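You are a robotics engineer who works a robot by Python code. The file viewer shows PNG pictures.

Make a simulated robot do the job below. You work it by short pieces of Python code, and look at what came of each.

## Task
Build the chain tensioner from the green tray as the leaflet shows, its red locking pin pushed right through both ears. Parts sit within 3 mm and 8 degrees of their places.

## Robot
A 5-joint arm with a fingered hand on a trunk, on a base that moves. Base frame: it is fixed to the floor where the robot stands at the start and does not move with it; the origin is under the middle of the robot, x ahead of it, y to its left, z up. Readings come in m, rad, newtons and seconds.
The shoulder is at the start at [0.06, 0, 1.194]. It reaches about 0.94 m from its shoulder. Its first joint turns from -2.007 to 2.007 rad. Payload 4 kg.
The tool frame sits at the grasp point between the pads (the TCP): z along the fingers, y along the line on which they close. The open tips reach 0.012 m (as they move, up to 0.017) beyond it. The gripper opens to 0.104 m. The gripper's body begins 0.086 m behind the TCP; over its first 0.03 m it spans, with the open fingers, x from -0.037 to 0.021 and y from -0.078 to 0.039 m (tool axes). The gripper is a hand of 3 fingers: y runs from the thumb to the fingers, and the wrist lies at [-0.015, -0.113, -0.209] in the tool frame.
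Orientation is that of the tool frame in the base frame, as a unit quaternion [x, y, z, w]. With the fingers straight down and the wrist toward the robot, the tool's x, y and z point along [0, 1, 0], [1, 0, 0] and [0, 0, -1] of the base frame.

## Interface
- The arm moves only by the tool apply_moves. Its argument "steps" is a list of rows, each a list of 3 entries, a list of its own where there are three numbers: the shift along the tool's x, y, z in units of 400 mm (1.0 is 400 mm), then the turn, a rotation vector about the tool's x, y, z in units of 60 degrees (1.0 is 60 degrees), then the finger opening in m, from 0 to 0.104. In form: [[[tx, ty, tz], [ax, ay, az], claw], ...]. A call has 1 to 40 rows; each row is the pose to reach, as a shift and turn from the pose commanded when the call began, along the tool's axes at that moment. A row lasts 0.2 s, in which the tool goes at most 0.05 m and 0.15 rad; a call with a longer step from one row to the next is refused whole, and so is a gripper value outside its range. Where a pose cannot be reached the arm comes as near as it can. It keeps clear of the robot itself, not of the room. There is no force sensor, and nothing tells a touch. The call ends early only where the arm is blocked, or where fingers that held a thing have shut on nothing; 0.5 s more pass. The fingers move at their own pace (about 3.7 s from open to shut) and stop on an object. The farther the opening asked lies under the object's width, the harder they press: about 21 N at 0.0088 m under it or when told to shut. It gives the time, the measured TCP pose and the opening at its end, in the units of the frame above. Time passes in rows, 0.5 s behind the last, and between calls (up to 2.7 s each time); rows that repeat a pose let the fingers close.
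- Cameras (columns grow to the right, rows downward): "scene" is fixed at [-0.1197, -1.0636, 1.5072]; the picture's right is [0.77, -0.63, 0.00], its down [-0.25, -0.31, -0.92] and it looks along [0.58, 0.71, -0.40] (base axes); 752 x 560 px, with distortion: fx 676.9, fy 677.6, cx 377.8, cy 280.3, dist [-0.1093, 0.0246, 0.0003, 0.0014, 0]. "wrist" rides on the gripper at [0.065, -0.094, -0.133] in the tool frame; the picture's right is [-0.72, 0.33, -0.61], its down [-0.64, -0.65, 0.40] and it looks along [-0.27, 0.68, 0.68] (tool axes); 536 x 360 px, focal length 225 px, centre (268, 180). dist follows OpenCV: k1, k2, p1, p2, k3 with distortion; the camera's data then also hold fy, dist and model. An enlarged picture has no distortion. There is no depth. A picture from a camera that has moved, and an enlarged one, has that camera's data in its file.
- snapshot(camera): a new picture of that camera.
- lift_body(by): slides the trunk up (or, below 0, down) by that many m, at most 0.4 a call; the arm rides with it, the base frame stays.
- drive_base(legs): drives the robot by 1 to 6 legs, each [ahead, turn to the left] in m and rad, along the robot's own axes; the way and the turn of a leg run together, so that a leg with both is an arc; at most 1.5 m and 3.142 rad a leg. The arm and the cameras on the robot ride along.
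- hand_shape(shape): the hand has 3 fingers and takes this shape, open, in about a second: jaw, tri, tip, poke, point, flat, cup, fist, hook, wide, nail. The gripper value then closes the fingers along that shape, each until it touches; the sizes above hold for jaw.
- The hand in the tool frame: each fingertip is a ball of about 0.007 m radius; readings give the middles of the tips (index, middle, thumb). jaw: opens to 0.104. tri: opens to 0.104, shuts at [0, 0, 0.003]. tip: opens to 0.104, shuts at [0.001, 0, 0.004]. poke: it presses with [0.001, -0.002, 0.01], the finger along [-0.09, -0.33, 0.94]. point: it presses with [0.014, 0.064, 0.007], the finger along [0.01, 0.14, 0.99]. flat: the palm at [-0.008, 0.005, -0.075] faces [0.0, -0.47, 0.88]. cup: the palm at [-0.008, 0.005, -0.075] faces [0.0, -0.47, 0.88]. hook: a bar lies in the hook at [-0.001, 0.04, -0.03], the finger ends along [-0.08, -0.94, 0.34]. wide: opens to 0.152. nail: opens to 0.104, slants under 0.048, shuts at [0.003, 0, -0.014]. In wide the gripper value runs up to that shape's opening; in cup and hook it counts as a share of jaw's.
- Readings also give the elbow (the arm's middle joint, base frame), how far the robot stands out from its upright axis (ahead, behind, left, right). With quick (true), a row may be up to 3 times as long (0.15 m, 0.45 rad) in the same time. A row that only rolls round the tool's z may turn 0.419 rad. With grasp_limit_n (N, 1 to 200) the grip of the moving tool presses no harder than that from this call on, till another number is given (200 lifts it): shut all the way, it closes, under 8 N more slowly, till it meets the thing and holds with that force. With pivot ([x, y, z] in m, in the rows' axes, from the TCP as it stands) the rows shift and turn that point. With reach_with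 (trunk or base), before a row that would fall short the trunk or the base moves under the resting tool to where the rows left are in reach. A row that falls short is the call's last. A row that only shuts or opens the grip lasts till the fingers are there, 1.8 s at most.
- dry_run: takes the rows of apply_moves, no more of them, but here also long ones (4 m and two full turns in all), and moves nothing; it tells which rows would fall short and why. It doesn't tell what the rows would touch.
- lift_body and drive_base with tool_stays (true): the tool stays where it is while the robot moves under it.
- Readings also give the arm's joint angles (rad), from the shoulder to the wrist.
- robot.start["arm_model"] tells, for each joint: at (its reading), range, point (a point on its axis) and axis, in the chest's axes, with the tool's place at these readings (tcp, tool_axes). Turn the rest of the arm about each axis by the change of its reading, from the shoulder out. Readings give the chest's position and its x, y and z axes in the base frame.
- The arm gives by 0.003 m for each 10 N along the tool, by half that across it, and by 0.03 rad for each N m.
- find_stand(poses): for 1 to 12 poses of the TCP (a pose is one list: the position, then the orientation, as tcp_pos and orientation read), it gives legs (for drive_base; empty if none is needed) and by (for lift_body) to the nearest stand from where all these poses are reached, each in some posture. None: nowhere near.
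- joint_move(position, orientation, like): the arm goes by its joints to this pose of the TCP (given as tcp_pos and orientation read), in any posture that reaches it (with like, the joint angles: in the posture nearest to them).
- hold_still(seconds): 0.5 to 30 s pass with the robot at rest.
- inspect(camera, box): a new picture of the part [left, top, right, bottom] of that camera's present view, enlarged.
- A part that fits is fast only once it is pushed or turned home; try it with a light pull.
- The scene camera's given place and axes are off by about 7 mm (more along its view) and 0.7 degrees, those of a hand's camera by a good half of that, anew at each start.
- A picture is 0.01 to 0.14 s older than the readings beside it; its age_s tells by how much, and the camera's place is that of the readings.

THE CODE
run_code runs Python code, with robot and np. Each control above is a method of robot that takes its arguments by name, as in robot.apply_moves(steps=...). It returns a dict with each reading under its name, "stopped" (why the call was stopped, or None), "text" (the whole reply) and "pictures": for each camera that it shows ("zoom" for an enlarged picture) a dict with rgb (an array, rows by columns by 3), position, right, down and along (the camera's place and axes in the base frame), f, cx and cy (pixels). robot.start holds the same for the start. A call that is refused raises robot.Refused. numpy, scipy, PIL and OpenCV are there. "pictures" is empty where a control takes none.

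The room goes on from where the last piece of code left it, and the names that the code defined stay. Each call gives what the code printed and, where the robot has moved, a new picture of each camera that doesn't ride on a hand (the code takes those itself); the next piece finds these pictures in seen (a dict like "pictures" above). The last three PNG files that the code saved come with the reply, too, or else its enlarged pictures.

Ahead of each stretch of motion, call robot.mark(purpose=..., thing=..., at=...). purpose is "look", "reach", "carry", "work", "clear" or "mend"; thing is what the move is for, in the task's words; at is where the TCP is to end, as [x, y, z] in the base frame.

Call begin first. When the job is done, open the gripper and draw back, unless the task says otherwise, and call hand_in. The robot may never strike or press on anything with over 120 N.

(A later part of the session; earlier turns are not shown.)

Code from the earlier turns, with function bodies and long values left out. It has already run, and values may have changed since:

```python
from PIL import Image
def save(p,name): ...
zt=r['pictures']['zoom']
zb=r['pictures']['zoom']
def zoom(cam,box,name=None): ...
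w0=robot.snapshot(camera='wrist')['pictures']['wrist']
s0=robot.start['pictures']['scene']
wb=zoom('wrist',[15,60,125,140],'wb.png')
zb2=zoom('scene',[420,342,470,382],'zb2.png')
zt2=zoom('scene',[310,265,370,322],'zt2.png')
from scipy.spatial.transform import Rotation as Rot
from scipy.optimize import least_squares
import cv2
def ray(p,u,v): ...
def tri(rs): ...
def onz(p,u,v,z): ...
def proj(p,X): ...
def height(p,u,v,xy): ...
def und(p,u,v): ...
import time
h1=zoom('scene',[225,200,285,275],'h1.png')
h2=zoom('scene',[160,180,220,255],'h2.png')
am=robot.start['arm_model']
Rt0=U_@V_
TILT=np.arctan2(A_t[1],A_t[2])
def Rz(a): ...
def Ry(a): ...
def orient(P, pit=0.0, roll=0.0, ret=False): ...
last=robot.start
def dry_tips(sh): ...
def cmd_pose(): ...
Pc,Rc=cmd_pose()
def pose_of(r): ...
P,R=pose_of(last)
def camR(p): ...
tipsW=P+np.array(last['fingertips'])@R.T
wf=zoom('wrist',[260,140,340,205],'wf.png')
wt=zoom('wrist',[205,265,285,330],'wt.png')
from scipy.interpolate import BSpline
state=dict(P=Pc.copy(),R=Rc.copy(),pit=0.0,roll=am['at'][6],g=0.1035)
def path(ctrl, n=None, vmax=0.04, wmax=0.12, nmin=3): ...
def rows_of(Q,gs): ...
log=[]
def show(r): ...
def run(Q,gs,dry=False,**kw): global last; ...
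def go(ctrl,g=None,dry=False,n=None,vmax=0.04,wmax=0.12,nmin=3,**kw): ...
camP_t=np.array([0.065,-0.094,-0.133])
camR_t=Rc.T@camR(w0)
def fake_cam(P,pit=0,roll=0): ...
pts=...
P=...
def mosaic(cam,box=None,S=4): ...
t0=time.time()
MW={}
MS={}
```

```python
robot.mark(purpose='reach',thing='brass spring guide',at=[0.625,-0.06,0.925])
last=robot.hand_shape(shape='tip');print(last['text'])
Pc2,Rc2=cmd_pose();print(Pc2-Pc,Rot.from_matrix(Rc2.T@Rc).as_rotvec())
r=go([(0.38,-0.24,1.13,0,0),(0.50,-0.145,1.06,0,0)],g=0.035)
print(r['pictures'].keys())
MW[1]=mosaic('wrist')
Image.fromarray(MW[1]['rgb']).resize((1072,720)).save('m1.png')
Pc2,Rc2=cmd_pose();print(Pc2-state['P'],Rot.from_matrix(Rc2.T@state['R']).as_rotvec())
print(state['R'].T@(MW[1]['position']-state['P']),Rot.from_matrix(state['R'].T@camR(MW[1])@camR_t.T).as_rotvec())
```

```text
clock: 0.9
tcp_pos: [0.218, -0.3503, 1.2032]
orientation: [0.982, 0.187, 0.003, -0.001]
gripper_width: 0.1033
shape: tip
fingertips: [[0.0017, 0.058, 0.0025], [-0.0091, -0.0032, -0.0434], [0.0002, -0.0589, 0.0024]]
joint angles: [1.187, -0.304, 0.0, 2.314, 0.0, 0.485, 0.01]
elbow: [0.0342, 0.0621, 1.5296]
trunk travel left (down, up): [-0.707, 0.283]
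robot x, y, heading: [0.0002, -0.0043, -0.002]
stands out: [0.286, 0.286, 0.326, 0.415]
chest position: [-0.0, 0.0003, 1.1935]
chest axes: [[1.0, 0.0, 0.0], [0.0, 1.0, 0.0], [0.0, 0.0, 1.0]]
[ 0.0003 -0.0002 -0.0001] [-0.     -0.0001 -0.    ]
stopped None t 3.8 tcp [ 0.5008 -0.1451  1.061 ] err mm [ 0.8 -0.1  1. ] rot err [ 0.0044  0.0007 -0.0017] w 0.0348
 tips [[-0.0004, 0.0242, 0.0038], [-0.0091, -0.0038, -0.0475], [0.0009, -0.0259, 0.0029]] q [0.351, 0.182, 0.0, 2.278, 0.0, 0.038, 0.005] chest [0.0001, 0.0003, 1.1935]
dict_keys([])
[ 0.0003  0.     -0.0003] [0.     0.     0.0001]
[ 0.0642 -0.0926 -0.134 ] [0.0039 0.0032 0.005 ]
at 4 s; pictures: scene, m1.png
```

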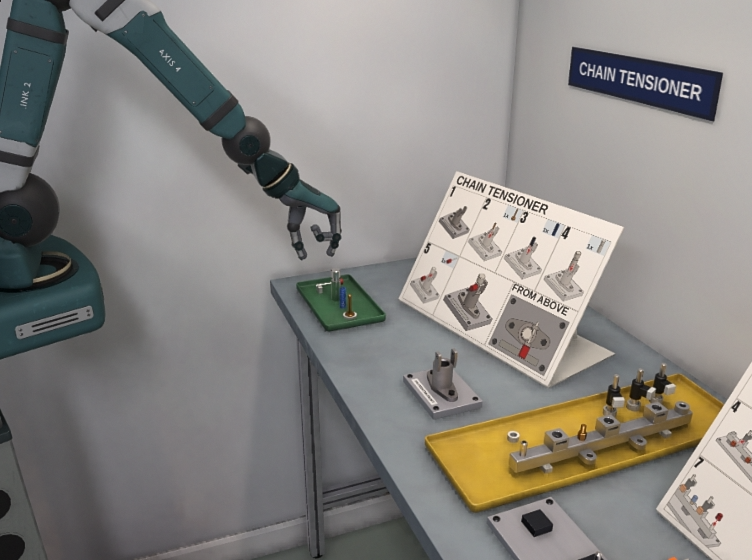

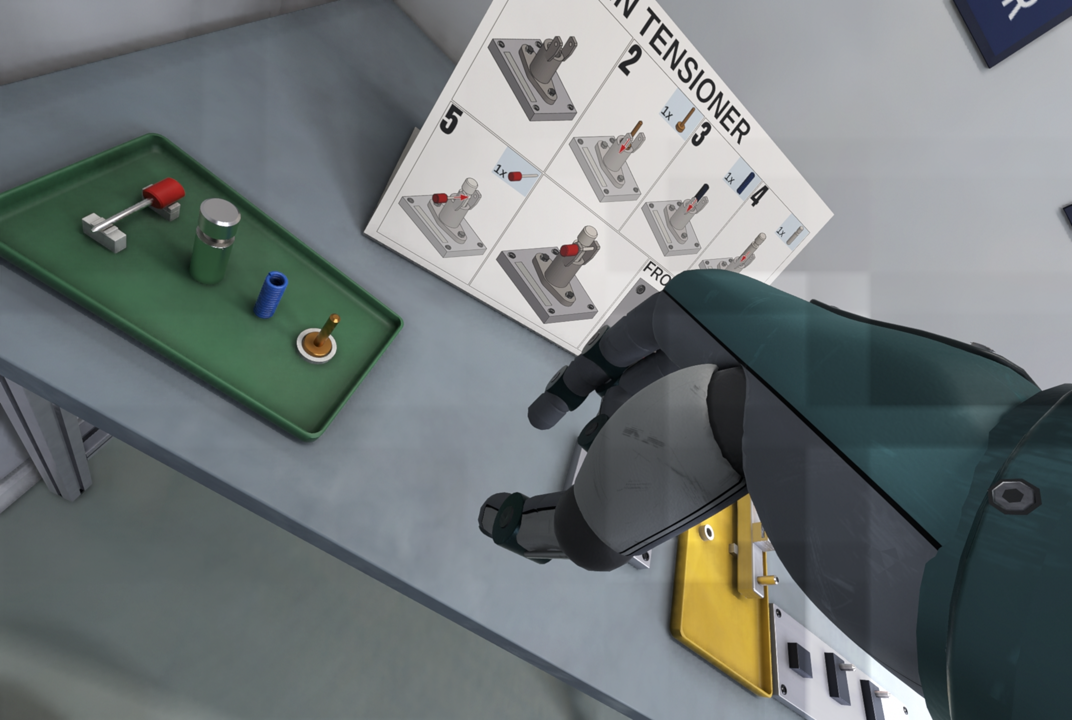

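```python
def crop(p,center,half,name=None,k=2,grid=True,marks=None,lines=None):
    # enlarged crop with a pixel grid labelled in the source picture's coordinates
    hx,hy=(half,half) if np.isscalar(half) else half
    x0,y0=int(center[0]-hx),int(center[1]-hy)
    M=np.array([[k,0,k*(0.5-x0)-0.5],[0,k,k*(0.5-y0)-0.5]])
    im=cv2.warpAffine(np.asarray(p['rgb']).astype(np.uint8),M,(int(2*hx*k),int(2*hy*k)),flags=cv2.INTER_CUBIC)
    if grid:
        st=50 if k<=2 else (20 if k<=5 else 10)
        for x in range(-(-x0//st)*st,x0+2*hx,st):
            cv2.putText(im,str(x),(int((x-x0)*k)-12,12),0,0.38,(255,255,0),1,cv2.LINE_AA)
            for y in range(-(-y0//st)*st,y0+2*hy,st):
                cv2.drawMarker(im,(int((x-x0)*k),int((y-y0)*k)),(255,255,0),cv2.MARKER_CROSS,5,1)
        for y in range(-(-y0//st)*st,y0+2*hy,st): cv2.putText(im,str(y),(0,int((y-y0)*k)+4),0,0.38,(255,255,0),1,cv2.LINE_AA)
    for m in (marks if marks is not None else []):
        cv2.drawMarker(im,(int(round((m[0]-x0)*k-.5)),int(round((m[1]-y0)*k-.5))),(255,0,255),cv2.MARKER_TILTED_CROSS,9,1)
    for L in (lines or []):
        cv2.polylines(im,[np.round(((np.array(L)-[x0,y0])*k-.5)*16).astype(np.int32)],False,(0,255,255),1,cv2.LINE_AA,4)
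    if name: Image.fromarray(im).save(name)
    return im
def tips_w(r=None,st=None):
    r=r or last; st=st or state
    return st['P']+np.array(r['fingertips'])@st['R'].T
def sproj(X):
    q=np.asarray(X)-s0['position'];x=(q@s0['right'])/(q@s0['along']);y=(q@s0['down'])/(q@s0['along'])
    r2=x*x+y*y;k=1+s0['dist'][0]*r2+s0['dist'][1]*r2*r2
    return np.array([s0['cx']+s0['f']*x*k,s0['cy']+s0['fy']*y*k])
def szoom(X,w=100,name=None,off=(-4,-11)):
    c=sproj(X)+off;h=w*560/752
    p=zoom('scene',[int(c[0]-w/2),int(c[1]-h/2),int(c[0]+w/2),int(c[1]+h/2)],name)
    p.update(cam='scene',state=dict(state),read={k:v for k,v in last.items() if k!='pictures'});return p
MS[1]=szoom(state['P']+[0,0,0.02],90)
crop(MS[1],(376,280),(376,280),'a.png',k=1.5,marks=proj(MS[1],tips_w()))
crop(MW[1],(430,540),(300,220),'b.png',k=2)
crop(MW[1],(1080,930),(180,220),'c.png',k=2,marks=proj(MW[1],tips_w()));
for i in (0,1):
    P,R=pose_of(MW[i]['read']);print(R.T@(MW[i]['position']-P),Rot.from_matrix(R.T@camR(MW[i])@camR_t.T).as_rotvec())
```

```text
[ 0.0657 -0.0923 -0.1325] [-0.0008  0.      0.0012]
[ 0.0644 -0.0938 -0.1325] [ 0.0017 -0.0008  0.0033]
at 4 s; pictures: a.png, b.png, c.png
```

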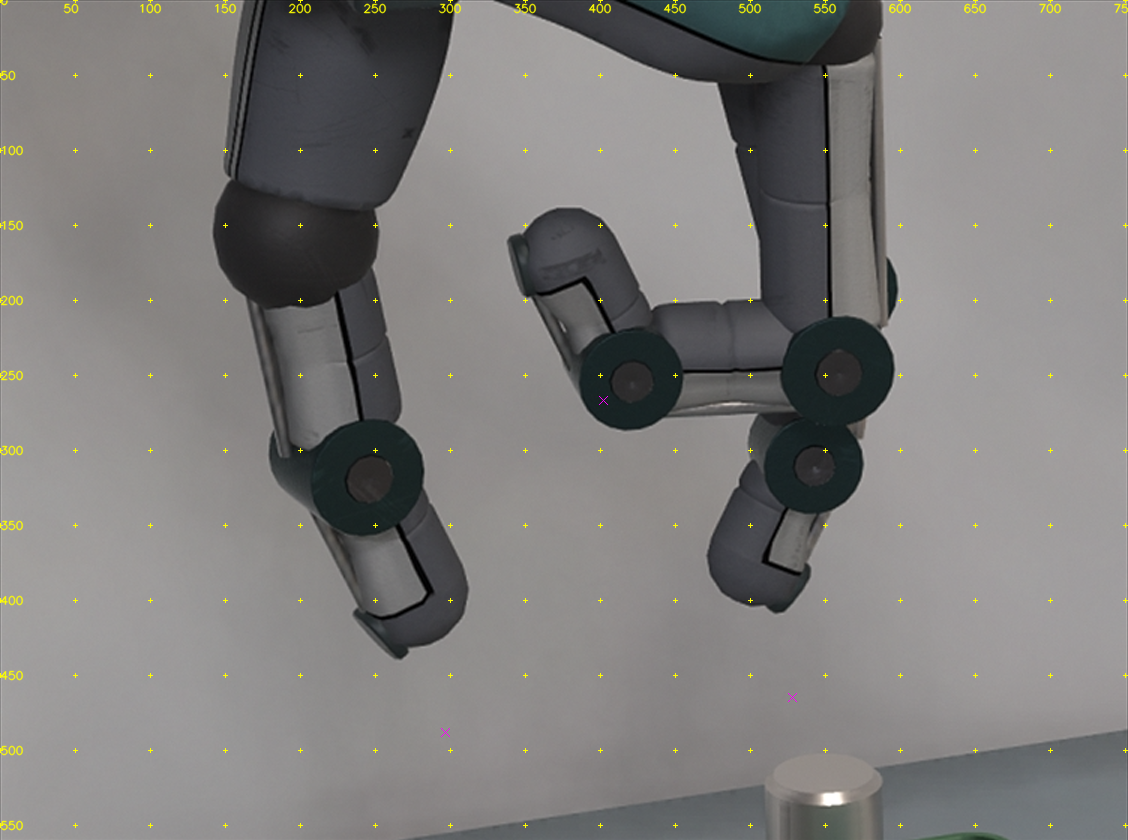

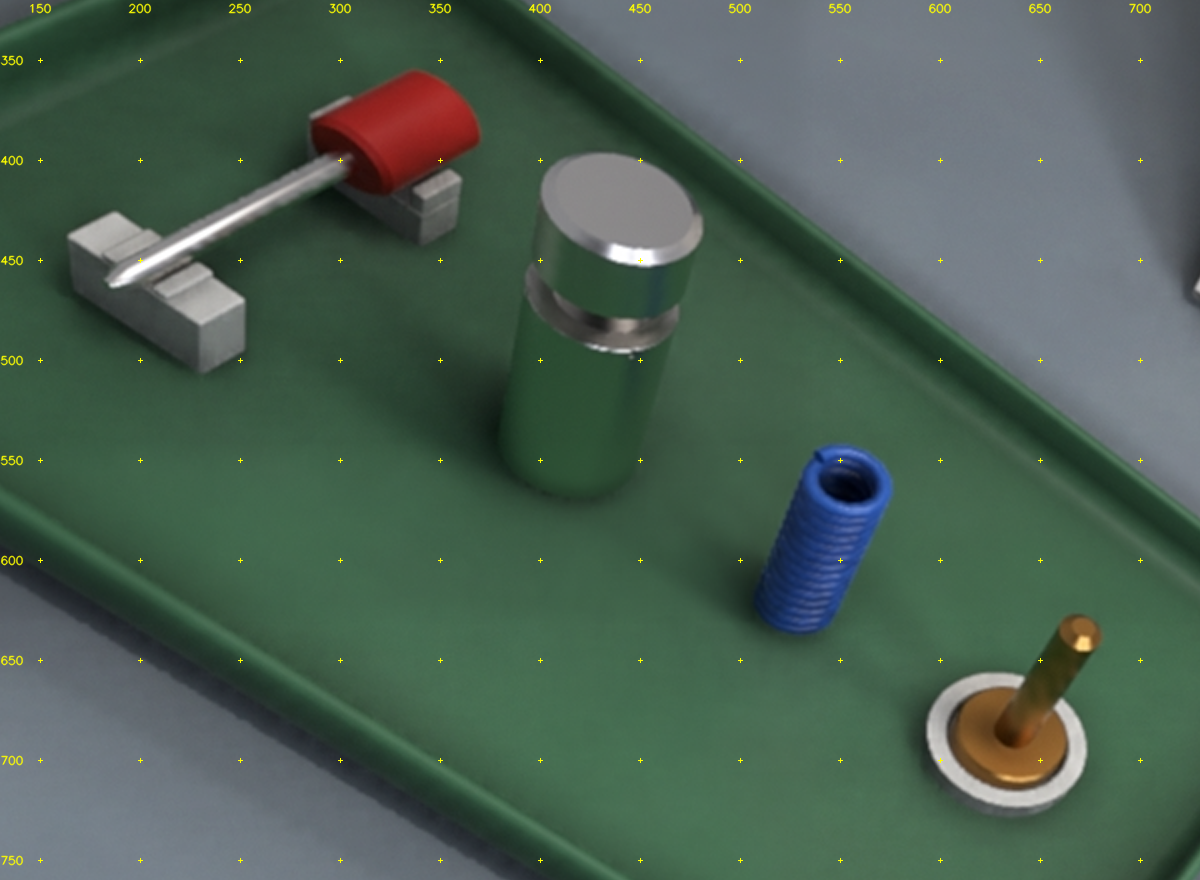

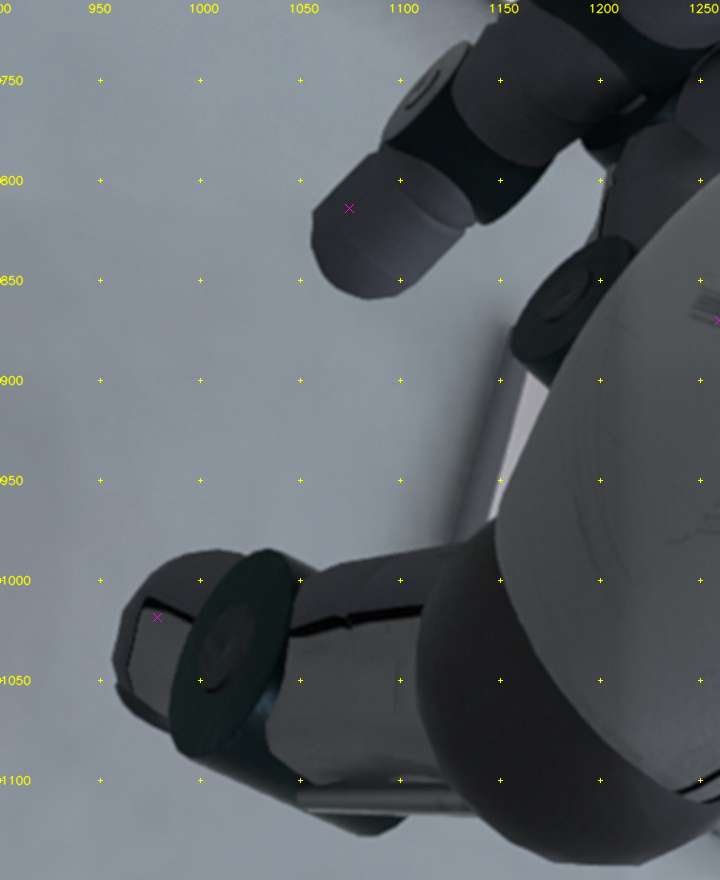

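```python
from scipy.ndimage import map_coordinates,gaussian_filter
def fk(r):
    q=np.array(r['joint angles'])-np.array(am['at']);P=np.array(am['tcp']);R=Rt0.copy()
    for i in [6,5,3,1,0]:
        ax=np.array(am['axis'][i]);M=Rot.from_rotvec(ax/np.linalg.norm(ax)*q[i]).as_matrix();c=np.array(am['point'][i])
        P=c+M@(P-c);R=M@R
    return P+np.array(r['chest position']),R
for i in (0,1):
    st=MW[i]['state'];P,R=fk(MW[i]['read']);print('fk',(P-st['P'])*1e3,Rot.from_matrix(R@st['R'].T).as_rotvec())
def prep(p,sig=1.0):
    if '_f' not in p: p['_f']=gaussian_filter(np.asarray(p['rgb']).astype(np.float32),(sig,sig,0))
    return p['_f']
def edge_search(p,pts,nrm,rng):
    im=prep(p);s=np.arange(-rng-1,rng+1.01,0.25)
    X=pts[:,None,:]+s[None,:,None]*nrm[:,None,:]
    v=np.stack([map_coordinates(im[...,c],[X[...,1]-.5,X[...,0]-.5],order=1,mode='nearest') for c in range(3)],-1)
    g=np.linalg.norm(v[:,8:]-v[:,:-8],axis=-1);s=s[4:-4]
    g=gaussian_filter(g,(0,2));j=g.argmax(1)
    return s[j],g[np.arange(len(j)),j]*((j>0)&(j<len(s)-1))
def basis(a):
    a=np.asarray(a,float);a=a/np.linalg.norm(a);e=np.cross(a,[1,0,0] if abs(a[0])<0.8 else [0,1,0]);e/=np.linalg.norm(e);return a,e,np.cross(a,e)
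def ball_fit(p,c,r,a0,a1,rng=6):
    # fit a sphere's outline between image angles a0..a1 (deg, 0=right, 90=down)
    c=np.array(c,float);th=np.radians(np.linspace(a0,a1,40));N=np.c_[np.cos(th),np.sin(th)]
    s,g=edge_search(p,c+r*N,N,rng);E=(c+(r+s)[:,None]*N)[g>4]
    D=np.array([ray(p,*e)[1] for e in E])
    f=lambda x:(np.arccos(D@ray(p,x[0],x[1])[1])*p['f']-x[2])
    so=least_squares(f,[c[0],c[1],r],loss='soft_l1',f_scale=0.5)
    return so.x,np.median(np.abs(so.fun)),len(E)
for p in (h1,h2): p.update(cam='scene',state=MW[0]['state'],read=MW[0]['read'])
for p in (wf,wt,wb): p.update(cam='wrist',state=MW[0]['state'],read=MW[0]['read'])
for p in (zb,zb2,zt,zt2): p.update(cam='scene')
BALL=[]
for nm,p,stop,fi,c,r_,a0,a1 in [('h1',h1,0,1,(347,470),42,95,200),('h2',h2,0,2,(331,441),50,0,125),('wf',wf,0,0,(150,206),39,75,200),('wf',wf,0,1,(215,267),39,55,220),('wt',wt,0,2,(185,248),66,160,220),
   ('s1',MS[1],1,2,(274,393),38,-25,85),('s1',MS[1],1,0,(504,371),32,95,205),('s1',MS[1],1,1,(378,170),31,215,335),('w1',MW[1],1,0,(1087,826),33,45,220),('w1',MW[1],1,2,(1002,1031),45,165,280)]:
    x,e,n=ball_fit(p,c,r_,a0,a1);dist=np.linalg.norm(tips_w(p['read'],p['state'])[fi]-p['position'])
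    print(nm,fi,x,e,n,'r mm',x[2]/p['f']*dist*1e3)
```

```text
fk [ 0.566   0.3196 -1.2453] [0.0011 0.0008 0.0007]
fk [ 0.7496  0.2062 -0.7956] [ 0.0036  0.0012 -0.0041]
h1 1 [350.8553 465.2206  45.1914] 0.3000210684030904 40 r mm 7.220107945287151
h2 2 [333.0499 444.7383  44.7377] 0.2105739597939582 40 r mm 7.948524303947324
wf 0 [149.7126 206.1705  38.7937] 0.15068996919030653 40 r mm 6.582351382508585
wf 1 [214.8988 266.9075  39.0695] 0.4169885577391206 40 r mm 6.857802934746971
wt 2 [273.3856 222.3538 131.2316] 0.2605744124579559 32 r mm 16.249332745235854
s1 2 [273.8759 393.5539  37.6773] 0.13306602906377307 40 r mm 7.983154136729053
s1 0 [504.3112 371.4318  32.443 ] 0.16114213839857072 40 r mm 6.933403830912151
s1 1 [379.0085 172.1804  33.5334] 0.16000889721191314 40 r mm 6.970810046706334
w1 0 [1086.6402  828.3084   30.9234] 0.21166481393258785 40 r mm 6.59733357312318
w1 2 [1007.4212 1036.956    47.1519] 0.2962521800864266 40 r mm 8.647484229924933
at 4 s; pictures: none, as the robot has not moved
```

```python
RB=[0.0068,0.0069,0.008]
def ball_fit2(p,c,fi,a0,a1,rng=6):
    dist=np.linalg.norm(tips_w(p['read'],p['state'])[fi]-p['position']);r=RB[fi]/dist*p['f']
    c=np.array(c,float)
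    for it in range(2):
        a,e1,e2=basis(ray(p,*c)[1]);th=np.linspace(0,2*np.pi,120,endpoint=False)
        E=proj(p,p['position']+a+np.tan(r/p['f'])*(np.outer(np.cos(th),e1)+np.outer(np.sin(th),e2)))
        N=E-c;N/=np.linalg.norm(N,axis=1)[:,None];ok=(np.degrees(np.arctan2(N[:,1],N[:,0]))-a0)%360<(a1-a0)
        s,g=edge_search(p,E[ok],N[ok],rng if it==0 else 3);E=(E[ok]+s[:,None]*N[ok])[g>4]
        D=np.array([ray(p,*e)[1] for e in E])
        so=least_squares(lambda x:(np.arccos(D@ray(p,x[0],x[1])[1])*p['f']-r),c,loss='soft_l1',f_scale=0.5);c=so.x
    return c,np.median(np.abs(so.fun))
BALL=[]
def add_ball(p,stop,fi,c,a0,a1,sig=2.0):
    x,e=ball_fit2(p,c,fi,a0,a1);print(p['cam'],stop,fi,x,round(e,2));BALL.append((p,stop,np.array(p['read']['fingertips'][fi]),x,sig))
for p,stop,fi,c,a0,a1 in [(h1,0,1,(349,467),95,200),(h2,0,2,(333,444),0,125),(wf,0,0,(150,206),75,200),(wf,0,1,(215,267),55,220),
   (MS[1],1,2,(274,393),-25,85),(MS[1],1,0,(504,371),95,205),(MS[1],1,1,(378,172),215,335),(MW[1],1,0,(1087,827),45,220),(MW[1],1,2,(1007,1036),165,280)]: add_ball(p,stop,fi,c,a0,a1)
# leaflet plane from three corners
LC=[tri([ray(MS[0],a[0]*3,a[1]*3),ray(MW[1],b[0]*2,b[1]*2)]) for a,b in [((518,298),(364,232)),((973,152),(834,214)),((697,391),(578,349))]]
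print(LC)
crop(MS[0],(1820,1410),(280,230),'a.png',k=2)
crop(MW[0],(290,410),(200,140),'b.png',k=3)
crop(MS[0],(1170,870),(160,170),'c.png',k=3)
```

```text
scene 0 1 [348.843  466.3918] 0.27
scene 0 2 [332.6834 444.4595] 0.24
wrist 0 0 [150.8251 205.1687] 0.31
wrist 0 1 [215.1254 266.6311] 0.48
scene 1 2 [273.7899 393.4896] 0.2
scene 1 0 [503.7425 371.8046] 0.18
scene 1 1 [379.0282 171.6989] 0.16
wrist 1 0 [1087.3158  827.3408] 0.26
wrist 1 2 [1004.5715 1033.7157] 0.32
[(array([ 0.7326, -0.0846,  0.893 ]), [np.float64(0.00800740700875863), np.float64(0.008007407008758922)]), (array([ 0.871 , -0.5016,  1.131 ]), [np.float64(0.01147218281930291), np.float64(0.011472182819302148)]), (array([ 0.7339, -0.3365,  0.8867]), [np.float64(0.009581910125683588), np.float64(0.009581910125683738)])]
at 4 s; pictures: a.png, b.png, c.png
```

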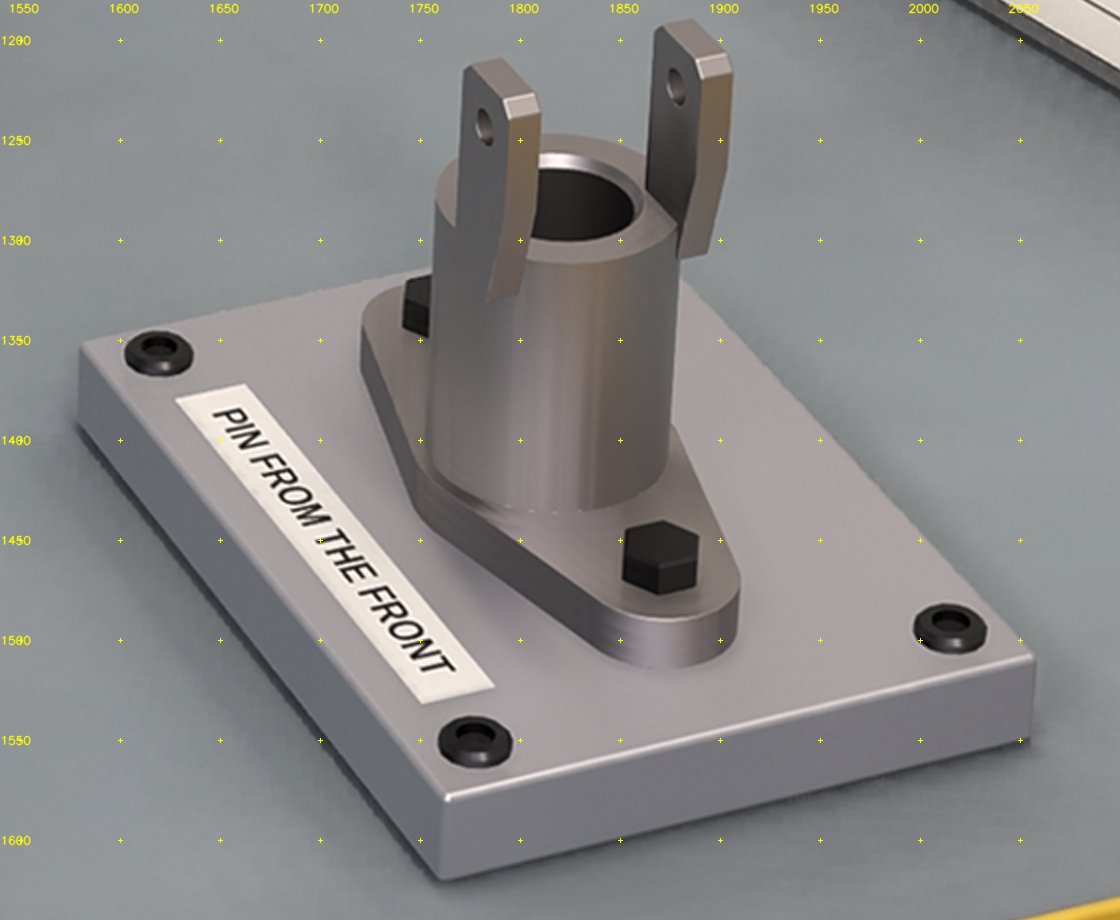

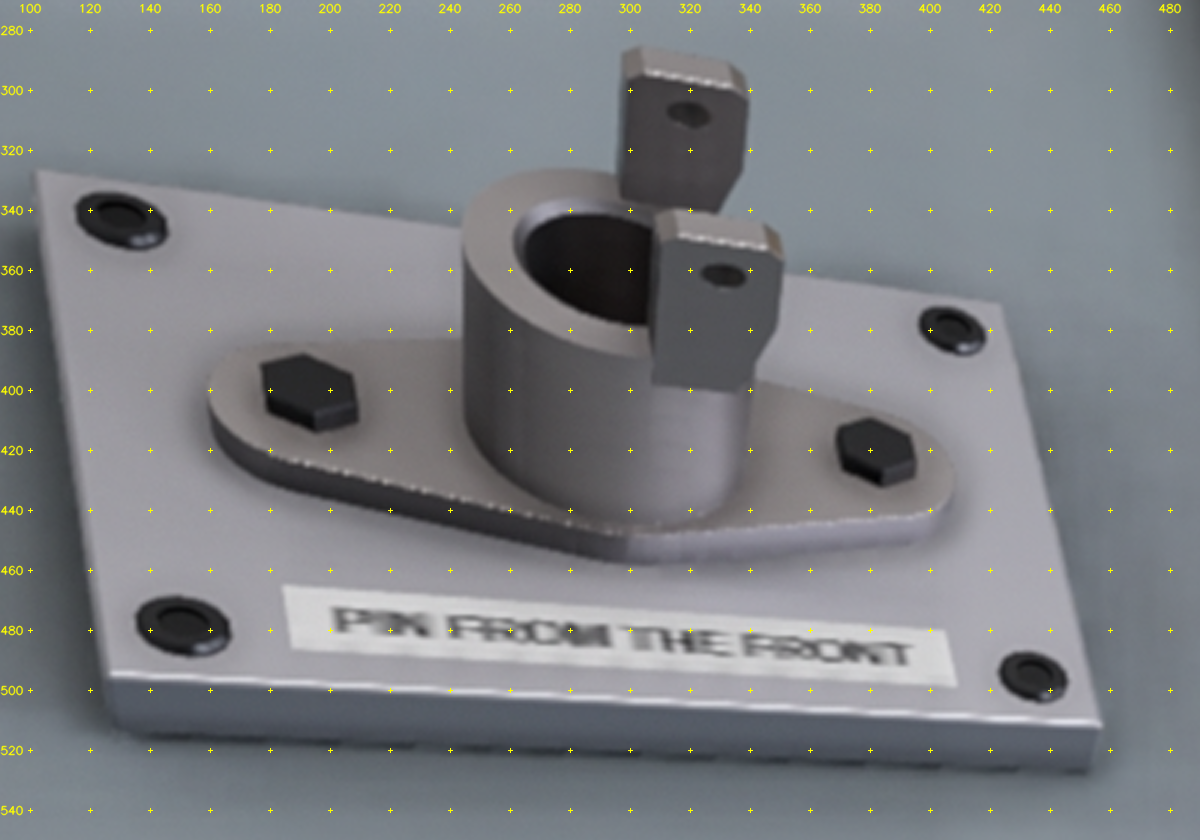

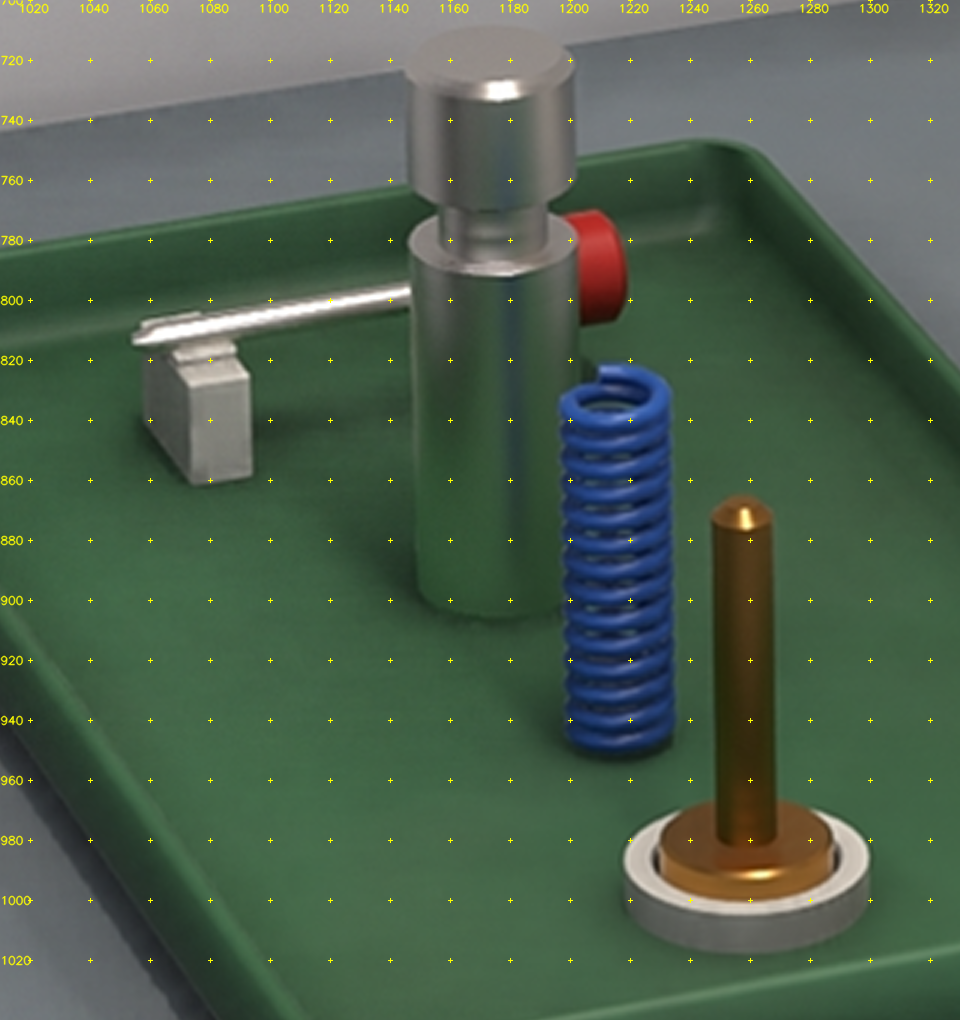

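```python
OBS=[]  # (name, picture, stop, uv, sigma)
def add(p,stop,x0,y0,k,d,sig=1.0):
    for n,(u,v) in d.items(): OBS.append((n,p,stop,np.array([x0+(u+.5)/k,y0+(v+.5)/k]),sig))
add(MS[0],0,1540,1180,2,dict(scrFL=(159,346),scrFR=(476,735),scrBR=(950,622),lFL=(176,400),lBL=(245,385),lBR=(495,686),lFR=(422,703),holeF=(484,126),holeB=(676,87),hexR=(661,545),cFL=(79,345),cFR=(445,797),cBR=(1036,655)))
add(MW[0],0,90,270,3,dict(scrFL=(182,623),scrFR=(1033,673),scrBR=(952,327),lFL=(293,648),lBL=(282,585),lBR=(946,630),lFR=(958,687),holeF=(723,275),holeB=(689,114),hexR=(876,445),cFL=(108,673),cFR=(1102,723),cBR=(1002,305)))
add(MS[0],0,1010,700,3,dict(plT=(490,54),gT=(742,503),ring=(746,858),sT=(616,398),pinT=(135,339),r1=(190,381),r2=(250,373),r3=(192,485),r4=(252,476)))
add(MW[1],1,130,320,2,dict(plT=(620,202),gT=(1081,629),ring=(1007,740),sT=(848,480),pinT=(111,281),r1=(200,324),r2=(245,298),r3=(201,374),r4=(245,348)))
def gray(p): return cv2.cvtColor(np.asarray(p['rgb']).astype(np.uint8),cv2.COLOR_RGB2GRAY)
gS=gray(MS[0]);mask=np.zeros_like(gS);cv2.fillPoly(mask,[np.int32([(638,52),(962,158),(817,462),(528,295)])*3],255)
LF=cv2.goodFeaturesToTrack(gS,120,0.03,45,mask=mask,blockSize=9)[:,0].astype(int)
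def leaf_match(p,H,rng=14,thr=0.85):
    wimg=cv2.warpPerspective(gray(p),H,gS.shape[::-1],flags=cv2.INTER_CUBIC|cv2.WARP_INVERSE_MAP);out=[]
    gb=cv2.GaussianBlur(gS,(0,0),1.0)
    for i,(x,y) in enumerate(LF):
        h=24;T=gb[y-h:y+h+1,x-h:x+h+1];I=wimg[y-h-rng:y+h+rng+1,x-h-rng:x+h+rng+1]
        C=cv2.matchTemplate(I,T,cv2.TM_CCOEFF_NORMED);_,mx,_,(a,b)=cv2.minMaxLoc(C)
        if mx>thr and 0<a<2*rng and 0<b<2*rng:
            dx=(C[b,a-1]-C[b,a+1])/(2*(C[b,a-1]-2*C[b,a]+C[b,a+1]));dy=(C[b-1,a]-C[b+1,a])/(2*(C[b-1,a]-2*C[b,a]+C[b+1,a]))
            q=H@[x+a-rng+dx,y+b-rng+dy,1];out.append((i,q[:2]/q[2]))
    return out
Hs=cv2.getPerspectiveTransform(np.float32([(518,298),(973,152),(697,391),(686,92)])*3,np.float32([(364,232),(834,214),(578,349),(634,45)])*2)
for rng,thr in[(45,0.6),(15,0.8),(6,0.87)]:
    m=leaf_match(MW[1],Hs,rng,thr);Hs,inl=cv2.findHomography(np.float32([LF[i] for i,_ in m]),np.float32([q for _,q in m]),cv2.RANSAC,3 if rng>10 else 1);print(len(m),inl.sum())
def add_leaf(p,stop,m,inl):
    for (i,q),ok in zip(m,inl[:,0]):
        if ok:
            n='L%d'%i
            if not any(o[0]==n for o in OBS): OBS.append((n,MS[0],0,LF[i]+.5,1.0))
            OBS.append((n,p,stop,q+.5,1.0))
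add_leaf(MW[1],1,m,inl)
FKOFF=np.array([-0.0003,0.0,0.0011])
def meas_pose(p):
    r=p['read'];st=p['state'];Pr,Rr=pose_of(r);Pf,Rf=fk(r)
    P=(Pr+Pf+FKOFF+st['P'])/3
    R=Rot.from_matrix([Rr,Rf,st['R']]).mean([1,2,0.7]).as_matrix()
    return P,R
STOPS={0:meas_pose(MW[0]),1:meas_pose(MW[1])}
SR0=camR(s0);SP0=np.array(s0['position'])
CAL=dict(s=np.zeros(6),w=np.zeros(6),st={},X={})
def rv(x): return cv2.Rodrigues(np.asarray(x,float))[0]
def tool_pose(stop,c=None):
    c=c or CAL;P,R=STOPS[stop];d=c['st'].get(stop,np.zeros(6));return P+d[:3],rv(d[3:])@R
def cal(p,stop=None,c=None):
    c=c or CAL;q={k:p[k] for k in('f','cx','cy','rgb','cam')}
    if '_f' in p:q['_f']=p['_f']
    if p['cam']=='scene': pos=SP0+c['s'][:3];M=rv(c['s'][3:])@SR0
    else:
        P,R=tool_pose(stop,c);pos=P+R@(camP_t+c['w'][:3]);M=R@rv(c['w'][3:])@camR_t
    q.update(position=pos,right=M[:,0],down=M[:,1],along=M[:,2]);return q
SAMEZ=[['scrFL','scrFR','scrBR','scrBL'],['lFL','lBL','lBR','lFR'],['holeF','holeB'],['cFL','cFR','cBR','cBL']]
def BA(verbose=True):
    names=sorted({o[0] for o in OBS});names=[n for n in names if sum(o[0]==n for o in OBS)>1];ix={n:i for i,n in enumerate(names)}
    sts=sorted(STOPS)
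    X0=[CAL['X'][n] if n in CAL['X'] else tri([ray(cal(o[1],o[2]),*o[3]) for o in OBS if o[0]==n])[0] for n in names]
    grp={}
    for o in OBS:
        if o[0] in ix: grp.setdefault((id(o[1]),o[2]),[]).append(o)
    grp=[(g[0][1],g[0][2],[ix[o[0]] for o in g],np.array([o[3] for o in g]),np.array([o[4] for o in g])) for g in grp.values()]
    def unpack(x): return dict(s=x[:6],w=x[6:12],st={s:x[12+6*i:18+6*i] for i,s in enumerate(sts)}),x[12+6*len(sts):].reshape(-1,3)
    def res(x,parts=False):
        c,X=unpack(x);r=[c['s']/[.007,.007,.007,.01,.01,.01],c['w']/[.003,.003,.003,.006,.006,.006]]
        r+=[c['st'][s]/[.0004,.0004,.0004,.0015,.0015,.0015] for s in sts]
        a=[((proj(cal(p,s,c),X[i])-uv)/sg[:,None]).ravel() for p,s,i,uv,sg in grp]
        b=[]
        for p,s,t,uv,sg in BALL:
            P,R=tool_pose(s,c);b.append((proj(cal(p,s,c),P+R@t)-uv)/sg)
        for g in SAMEZ:
            z=np.array([X[ix[n],2] for n in g if n in ix]);r.append((z-z.mean())/0.0002)
        r.append((X[ix['gT'],:2]-X[ix['ring'],:2])/0.0004)
        return (a,b) if parts else np.concatenate(r+a+b)
    x0=np.concatenate([CAL['s'],CAL['w']]+[CAL['st'].get(s,np.zeros(6)) for s in sts]+[np.ravel(X0)])
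    so=least_squares(res,x0,x_scale=0.001,loss='soft_l1',f_scale=2.0,max_nfev=40)
    c,X=unpack(so.x);CAL.update(c);CAL['X'].update({n:X[i] for n,i in ix.items()})
    sd=np.sqrt(np.diag(np.linalg.inv(so.jac.T@so.jac)));_,SX=unpack(sd)
    a,b=res(so.x,True)
    print('scene',c['s'],sd[:6]);print('wrist',c['w'],sd[6:12]);print({s:np.round(v*1e3,1).tolist() for s,v in c['st'].items()})
    print('rms',[(g[0]['cam'],g[1],round(float(np.sqrt(np.mean(x**2))),2)) for g,x in zip(grp,a)]);print('balls',np.round(b,1).tolist())
    if verbose:
        for n in names:
            if n[0]!='L': print(n,X[ix[n]],np.round(SX[ix[n]]*1e3,1))
BA()
```

```text
91 89
87 87
87 87
scene [ 0.0024 -0.0029 -0.0019 -0.0152  0.0034  0.0012] [0.0017 0.0029 0.0018 0.0017 0.0019 0.0018]
wrist [ 0.006  -0.0025 -0.0031 -0.006  -0.0015 -0.0002] [0.0006 0.0006 0.0008 0.003  0.0017 0.0026]
{0: [0.0, -0.0, -0.0, 0.5, 0.0, -0.3], 1: [-0.0, 0.0, 0.1, -0.3, 0.2, 0.0]}
rms [('scene', 0, 0.14), ('wrist', 0, 0.37), ('wrist', 1, 0.11)]
balls [[0.7, -1.3], [-0.8, 1.2], [0.6, 0.1], [-0.3, -0.3], [-0.7, -0.3], [0.2, 0.1], [0.2, 0.2], [1.3, 2.1], [-1.6, -1.3]]
cBR [ 0.6003 -0.4643  0.8752] [1.7 1.1 1.7]
cFL [ 0.551  -0.3245  0.8751] [1.3 1.3 1.7]
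cFR [ 0.5156 -0.4378  0.8752] [1.3 1.1 1.7]
gT [ 0.622  -0.0769  0.9156] [0.8 0.7 0.8]
hexR [ 0.5657 -0.4266  0.8877] [1.5 1.1 1.7]
holeB [ 0.5843 -0.4067  0.9434] [1.5 1.  1.4]
holeF [ 0.5567 -0.398   0.9434] [1.4 1.  1.4]
lBL [ 0.5616 -0.348   0.8757] [1.4 1.2 1.7]
lBR [ 0.5376 -0.4243  0.8757] [1.4 1.1 1.7]
lFL [ 0.5512 -0.3449  0.8757] [1.3 1.2 1.7]
lFR [ 0.5272 -0.421   0.8757] [1.3 1.1 1.7]
pinT [0.6335 0.0613 0.8827] [1.  1.  1.1]
plT [0.6471 0.0055 0.9356] [0.9 0.8 0.9]
r1 [0.6339 0.0507 0.8807] [0.9 0.9 1.1]
r2 [0.6415 0.0486 0.8805] [1.  0.9 1.1]
r3 [0.634  0.0509 0.8667] [1.  0.9 1.1]
r4 [0.6415 0.0487 0.8666] [1.  1.  1.1]
ring [ 0.622  -0.0769  0.8709] [0.8 0.7 0.9]
sT [ 0.6347 -0.036   0.9101] [0.8 0.7 0.9]
scrBR [ 0.5948 -0.4534  0.8772] [1.6 1.1 1.7]
scrFL [ 0.5568 -0.3348  0.8773] [1.4 1.2 1.7]
scrFR [ 0.5264 -0.4321  0.8772] [1.4 1.1 1.7]
at 4 s; pictures: none, as the robot has not moved
```

```python
def tcp_for(X,t,pit=0,roll=0):
    P=np.array(X,float)
    for i in range(4): P=np.array(X)-orient(P,pit,roll)@np.array(t)
    return P
G=CAL['X']['gT'];Pg=tcp_for(G-[0,0,0.0055],[0.0005,0,0.0035]);print(Pg)
robot.mark(purpose='reach',thing='brass spring guide',at=Pg.tolist())
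def W(P,dz=0,pit=0,roll=0): return (P[0],P[1],P[2]+dz,pit,roll)
r=go([W(Pg,0.075),W(Pg,0.025),W(Pg)],g=0.02,vmax=0.03)
MW[2]=mosaic('wrist',[0,0,440,360]);STOPS[2]=meas_pose(MW[2])
MS[2]=szoom(state['P']+[0,0,-0.01],90)
pw,ps=cal(MW[2],2),cal(MS[2],2)
mk=np.vstack([tips_w(),G,CAL['X']['ring'],CAL['X']['sT'],CAL['X']['plT'],CAL['X']['pinT']])
crop(MS[2],(376,280),(280,230),'a.png',k=2,marks=proj(ps,mk))
crop(MW[2],(1000,960),(180,160),'b.png',k=3,marks=proj(pw,mk))
crop(MW[2],(640,660),(300,230),'c.png',k=2,marks=proj(pw,mk));
```

```text
[ 0.6219 -0.0774  0.9136]
stopped None t 6.1 tcp [ 0.6216 -0.0774  0.9126] err mm [-0.3 -0.  -1. ] rot err [-0.0018 -0.0041  0.0021] w 0.0204
 tips [[0.0016, 0.0174, 0.0039], [-0.0091, -0.0038, -0.0475], [0.0006, -0.0175, 0.0029]] q [0.164, 0.742, 0.0, 1.92, 0.0, -0.169, -0.002] chest [0.0001, 0.0002, 1.1935]
at 6 s; pictures: scene, a.png, b.png, c.png
```

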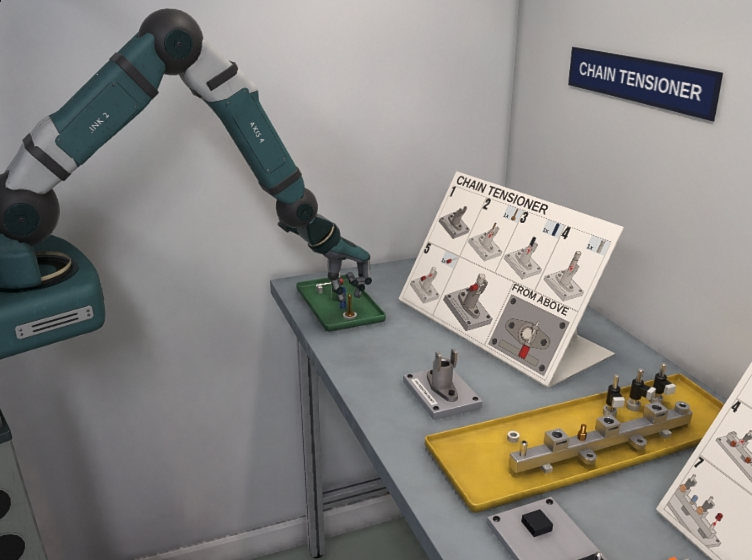

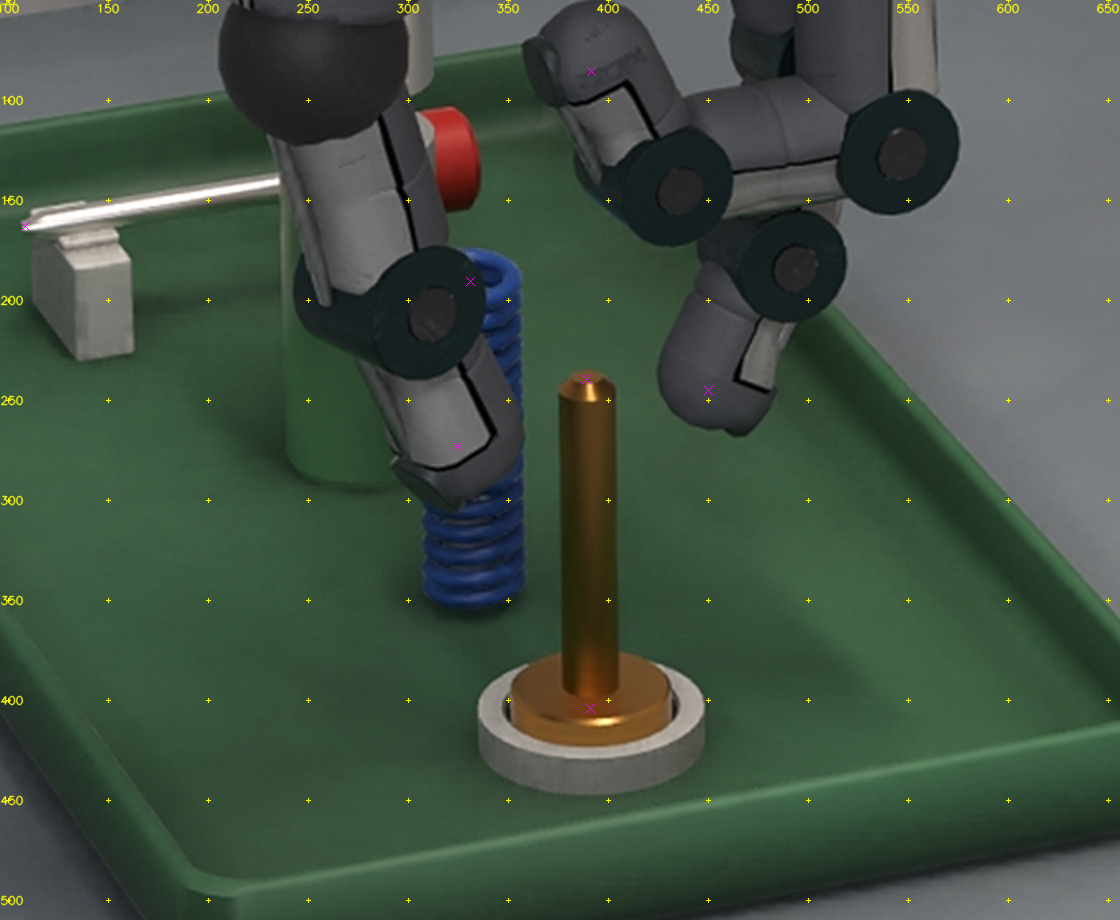

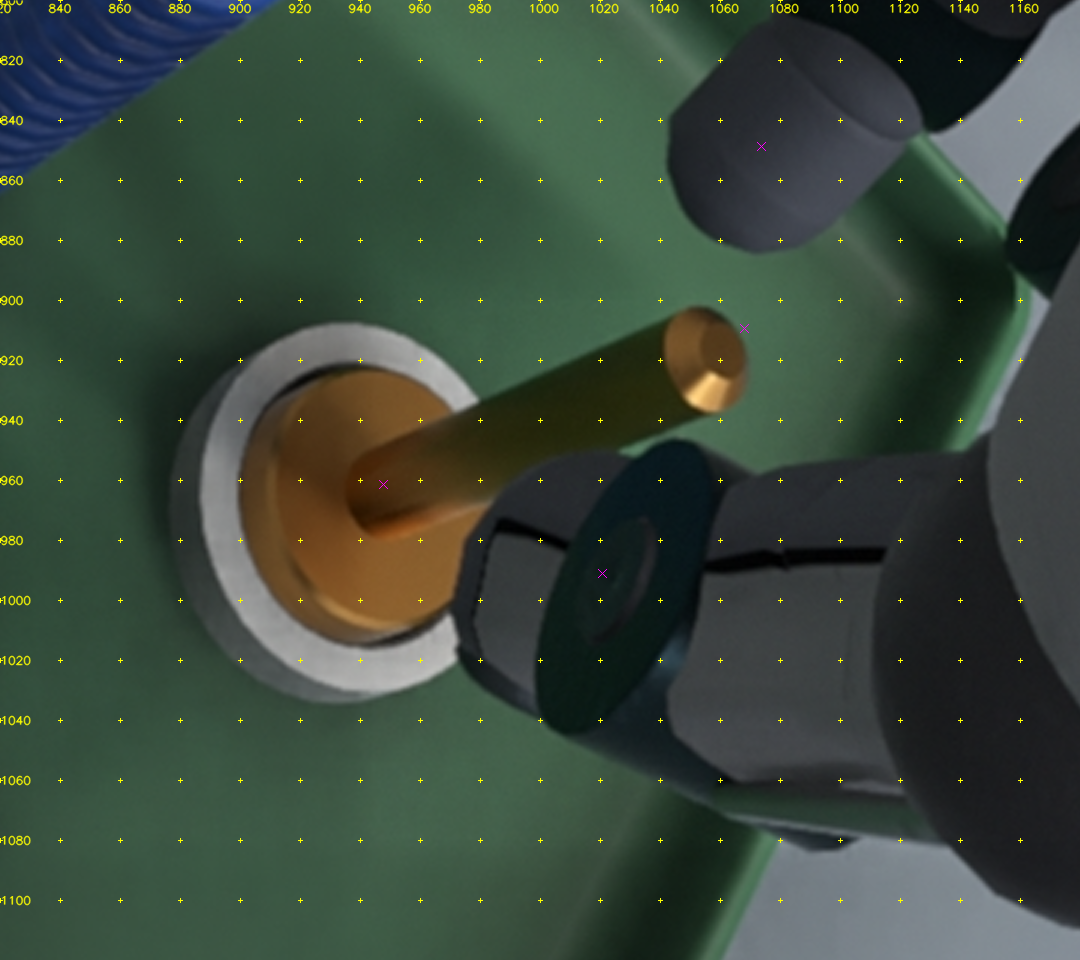

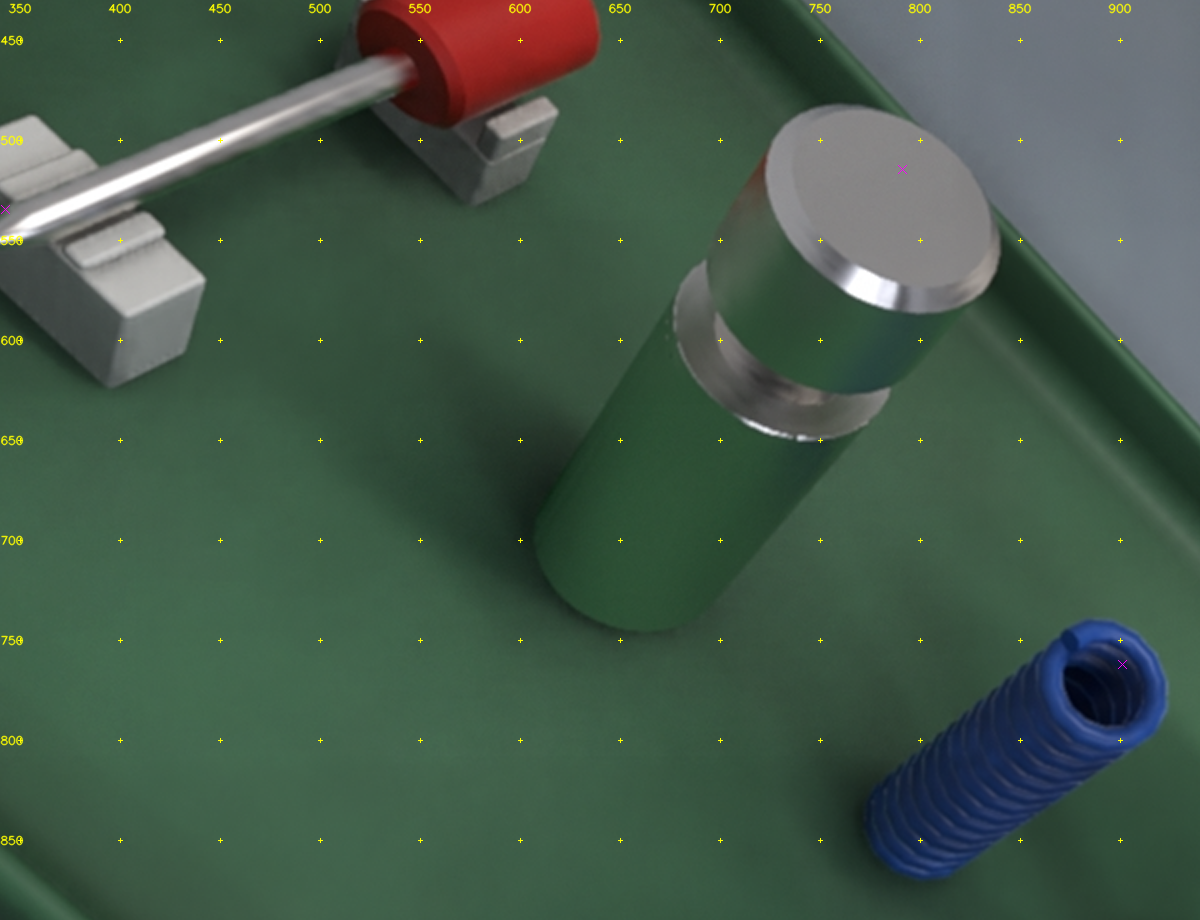

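```python
add(MW[2],2,820,800,3,dict(gT=(718,354),ring=(357,508)))
add(MW[2],2,340,430,2,dict(plT=(888,196),sT=(1105,681),r1=(127,316),r2=(206,279),r3=(107,387),r4=(184,352)))
def leaf_H(p,stop):
    ids=[int(n[1:]) for n in CAL['X'] if n[0]=='L'];uv=proj(cal(p,stop),np.array([CAL['X']['L%d'%i] for i in ids]))-.5
    return cv2.findHomography(np.float32(LF[ids]),np.float32(uv))[0]
def auto_leaf(p,stop):
    H=leaf_H(p,stop)
    for rng,thr in[(45,0.7),(6,0.87)]:
        m=leaf_match(p,H,rng,thr)
        if len(m)<6: print('few',len(m));return
        H,inl=cv2.findHomography(np.float32([LF[i] for i,_ in m]),np.float32([q for _,q in m]),cv2.RANSAC,3 if rng>10 else 1);print(len(m),inl.sum())
    add_leaf(p,stop,m,inl)
auto_leaf(MW[2],2)
add_ball(MS[2],2,0,(454,236),90,205);add_ball(MS[2],2,2,(324,269),-25,80);add_ball(MS[2],2,1,(392,79),215,335)
add_ball(MW[2],2,0,(1075,851),45,220);add_ball(MW[2],2,2,(1017,996),165,275)
BA()
def rel(X,stop): P,R=tool_pose(stop);return (np.asarray(X)-P)@R
print('guide tip in tool',rel(CAL['X']['gT'],2),rel(CAL['X']['ring'],2), 'tool-cmd',tool_pose(2)[0]-state['P'])
```

```text
17 17
17 17
scene 2 0 [452.2835 236.9771] 0.08
scene 2 2 [325.5891 264.6704] 0.38
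scene 2 1 [393.7775  78.6078] 0.1
wrist 2 0 [1074.9085  850.9655] 0.32
wrist 2 2 [1017.2275  996.174 ] 0.26
scene [ 0.0028 -0.0038  0.0008 -0.016   0.0075  0.001 ] [0.0014 0.0024 0.0015 0.0015 0.0015 0.0015]
wrist [ 0.0067 -0.0021 -0.0038 -0.0026 -0.0045  0.0002] [0.0005 0.0004 0.0006 0.0024 0.0014 0.0021]
{0: [0.0, 0.0, 0.1, 0.3, 0.1, -0.2], 1: [-0.2, -0.1, -0.9, 0.3, 1.8, -0.2], 2: [0.2, 0.0, 0.6, -0.3, -1.5, 0.3]}
rms [('scene', 0, 0.16), ('wrist', 0, 0.41), ('wrist', 1, 0.12), ('wrist', 2, 0.16)]
balls [[0.6, -1.1], [-0.6, 1.8], [0.5, 0.9], [-0.6, 0.5], [-0.6, -0.6], [0.1, -0.4], [0.0, 0.1], [1.1, 2.8], [-1.9, -0.7], [0.2, -0.5], [0.9, 0.2], [-0.4, -0.7], [-1.2, -0.1], [0.9, -1.5]]
cBR [ 0.6002 -0.4643  0.8729] [1.4 0.9 1.4]
cFL [ 0.5509 -0.324   0.8729] [1.2 1.  1.4]
cFR [ 0.5155 -0.4375  0.873 ] [1.2 0.9 1.4]
gT [ 0.6213 -0.077   0.9138] [0.5 0.4 0.6]
hexR [ 0.5656 -0.4264  0.8855] [1.3 0.9 1.4]
holeB [ 0.5844 -0.4066  0.9414] [1.3 0.8 1.2]
holeF [ 0.5568 -0.3979  0.9414] [1.2 0.8 1.2]
lBL [ 0.5615 -0.3476  0.8735] [1.2 1.  1.3]
lBR [ 0.5375 -0.4241  0.8735] [1.2 0.9 1.3]
lFL [ 0.5511 -0.3445  0.8735] [1.2 1.  1.3]
lFR [ 0.527  -0.4208  0.8735] [1.2 0.9 1.3]
pinT [0.633  0.0616 0.8805] [0.7 0.7 0.9]
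plT [0.6468 0.0055 0.9336] [0.6 0.5 0.7]
r1 [0.6333 0.0509 0.8785] [0.6 0.6 0.8]
r2 [0.6408 0.0487 0.8783] [0.6 0.6 0.8]
r3 [0.6336 0.0512 0.8644] [0.6 0.6 0.8]
r4 [0.6408 0.0487 0.8645] [0.6 0.6 0.8]
ring [ 0.6212 -0.0769  0.8687] [0.5 0.4 0.7]
sT [ 0.6344 -0.0359  0.9079] [0.5 0.4 0.7]
scrBR [ 0.5947 -0.4534  0.875 ] [1.4 0.9 1.4]
scrFL [ 0.5567 -0.3344  0.875 ] [1.2 1.  1.4]
scrFR [ 0.5263 -0.4319  0.875 ] [1.2 0.9 1.4]
guide tip in tool [ 0.0003 -0.0008  0.    ] [ 0.0004 -0.0012  0.0451] tool-cmd [ 0.0002 -0.      0.0002]
at 6 s; pictures: none, as the robot has not moved
```

```python
Pg=tcp_for(CAL['X']['gT']-[0,0,0.0058],[0.001,0.0005,0.0035]);print(Pg,Pg-state['P'])
Q=np.array([W(Pg),W(Pg)])
r=run(Q,[0.016,0.0],grasp_limit_n=8)
def look(stop,wbox=None,sw=90,sat=None):
    MW[stop]=mosaic('wrist',wbox or [150,150,350,300]);STOPS[stop]=meas_pose(MW[stop])
    MS[stop]=szoom(state['P']+[0,0,-0.02] if sat is None else sat,sw)
    return cal(MW[stop],stop),cal(MS[stop],stop)
pw,ps=look(3)
mk=np.vstack([tips_w(),CAL['X']['gT'],CAL['X']['ring']])
crop(ps,(376,280),(200,180),'a.png',k=2.5,marks=proj(ps,mk))
crop(pw,proj(pw,state['P']-[0,0,0.02]),(170,140),'b.png',k=3,marks=proj(pw,mk));
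```

```text
[ 0.6207 -0.0779  0.9115] [-0.0012 -0.0005 -0.0021]
stopped None t 7.8 tcp [ 0.6225 -0.078   0.9115] err mm [ 1.8 -0.1  0. ] rot err [-0.0018 -0.0041  0.0033] w 0.0059
 tips [[0.0015, 0.0088, 0.0032], [-0.0091, -0.0027, -0.0519], [0.0003, -0.0085, 0.0019]] q [0.164, 0.744, 0.0, 1.925, 0.0, -0.176, -0.002] chest [0.0001, 0.0003, 1.1935]
at 8 s; pictures: scene, a.png, b.png
```

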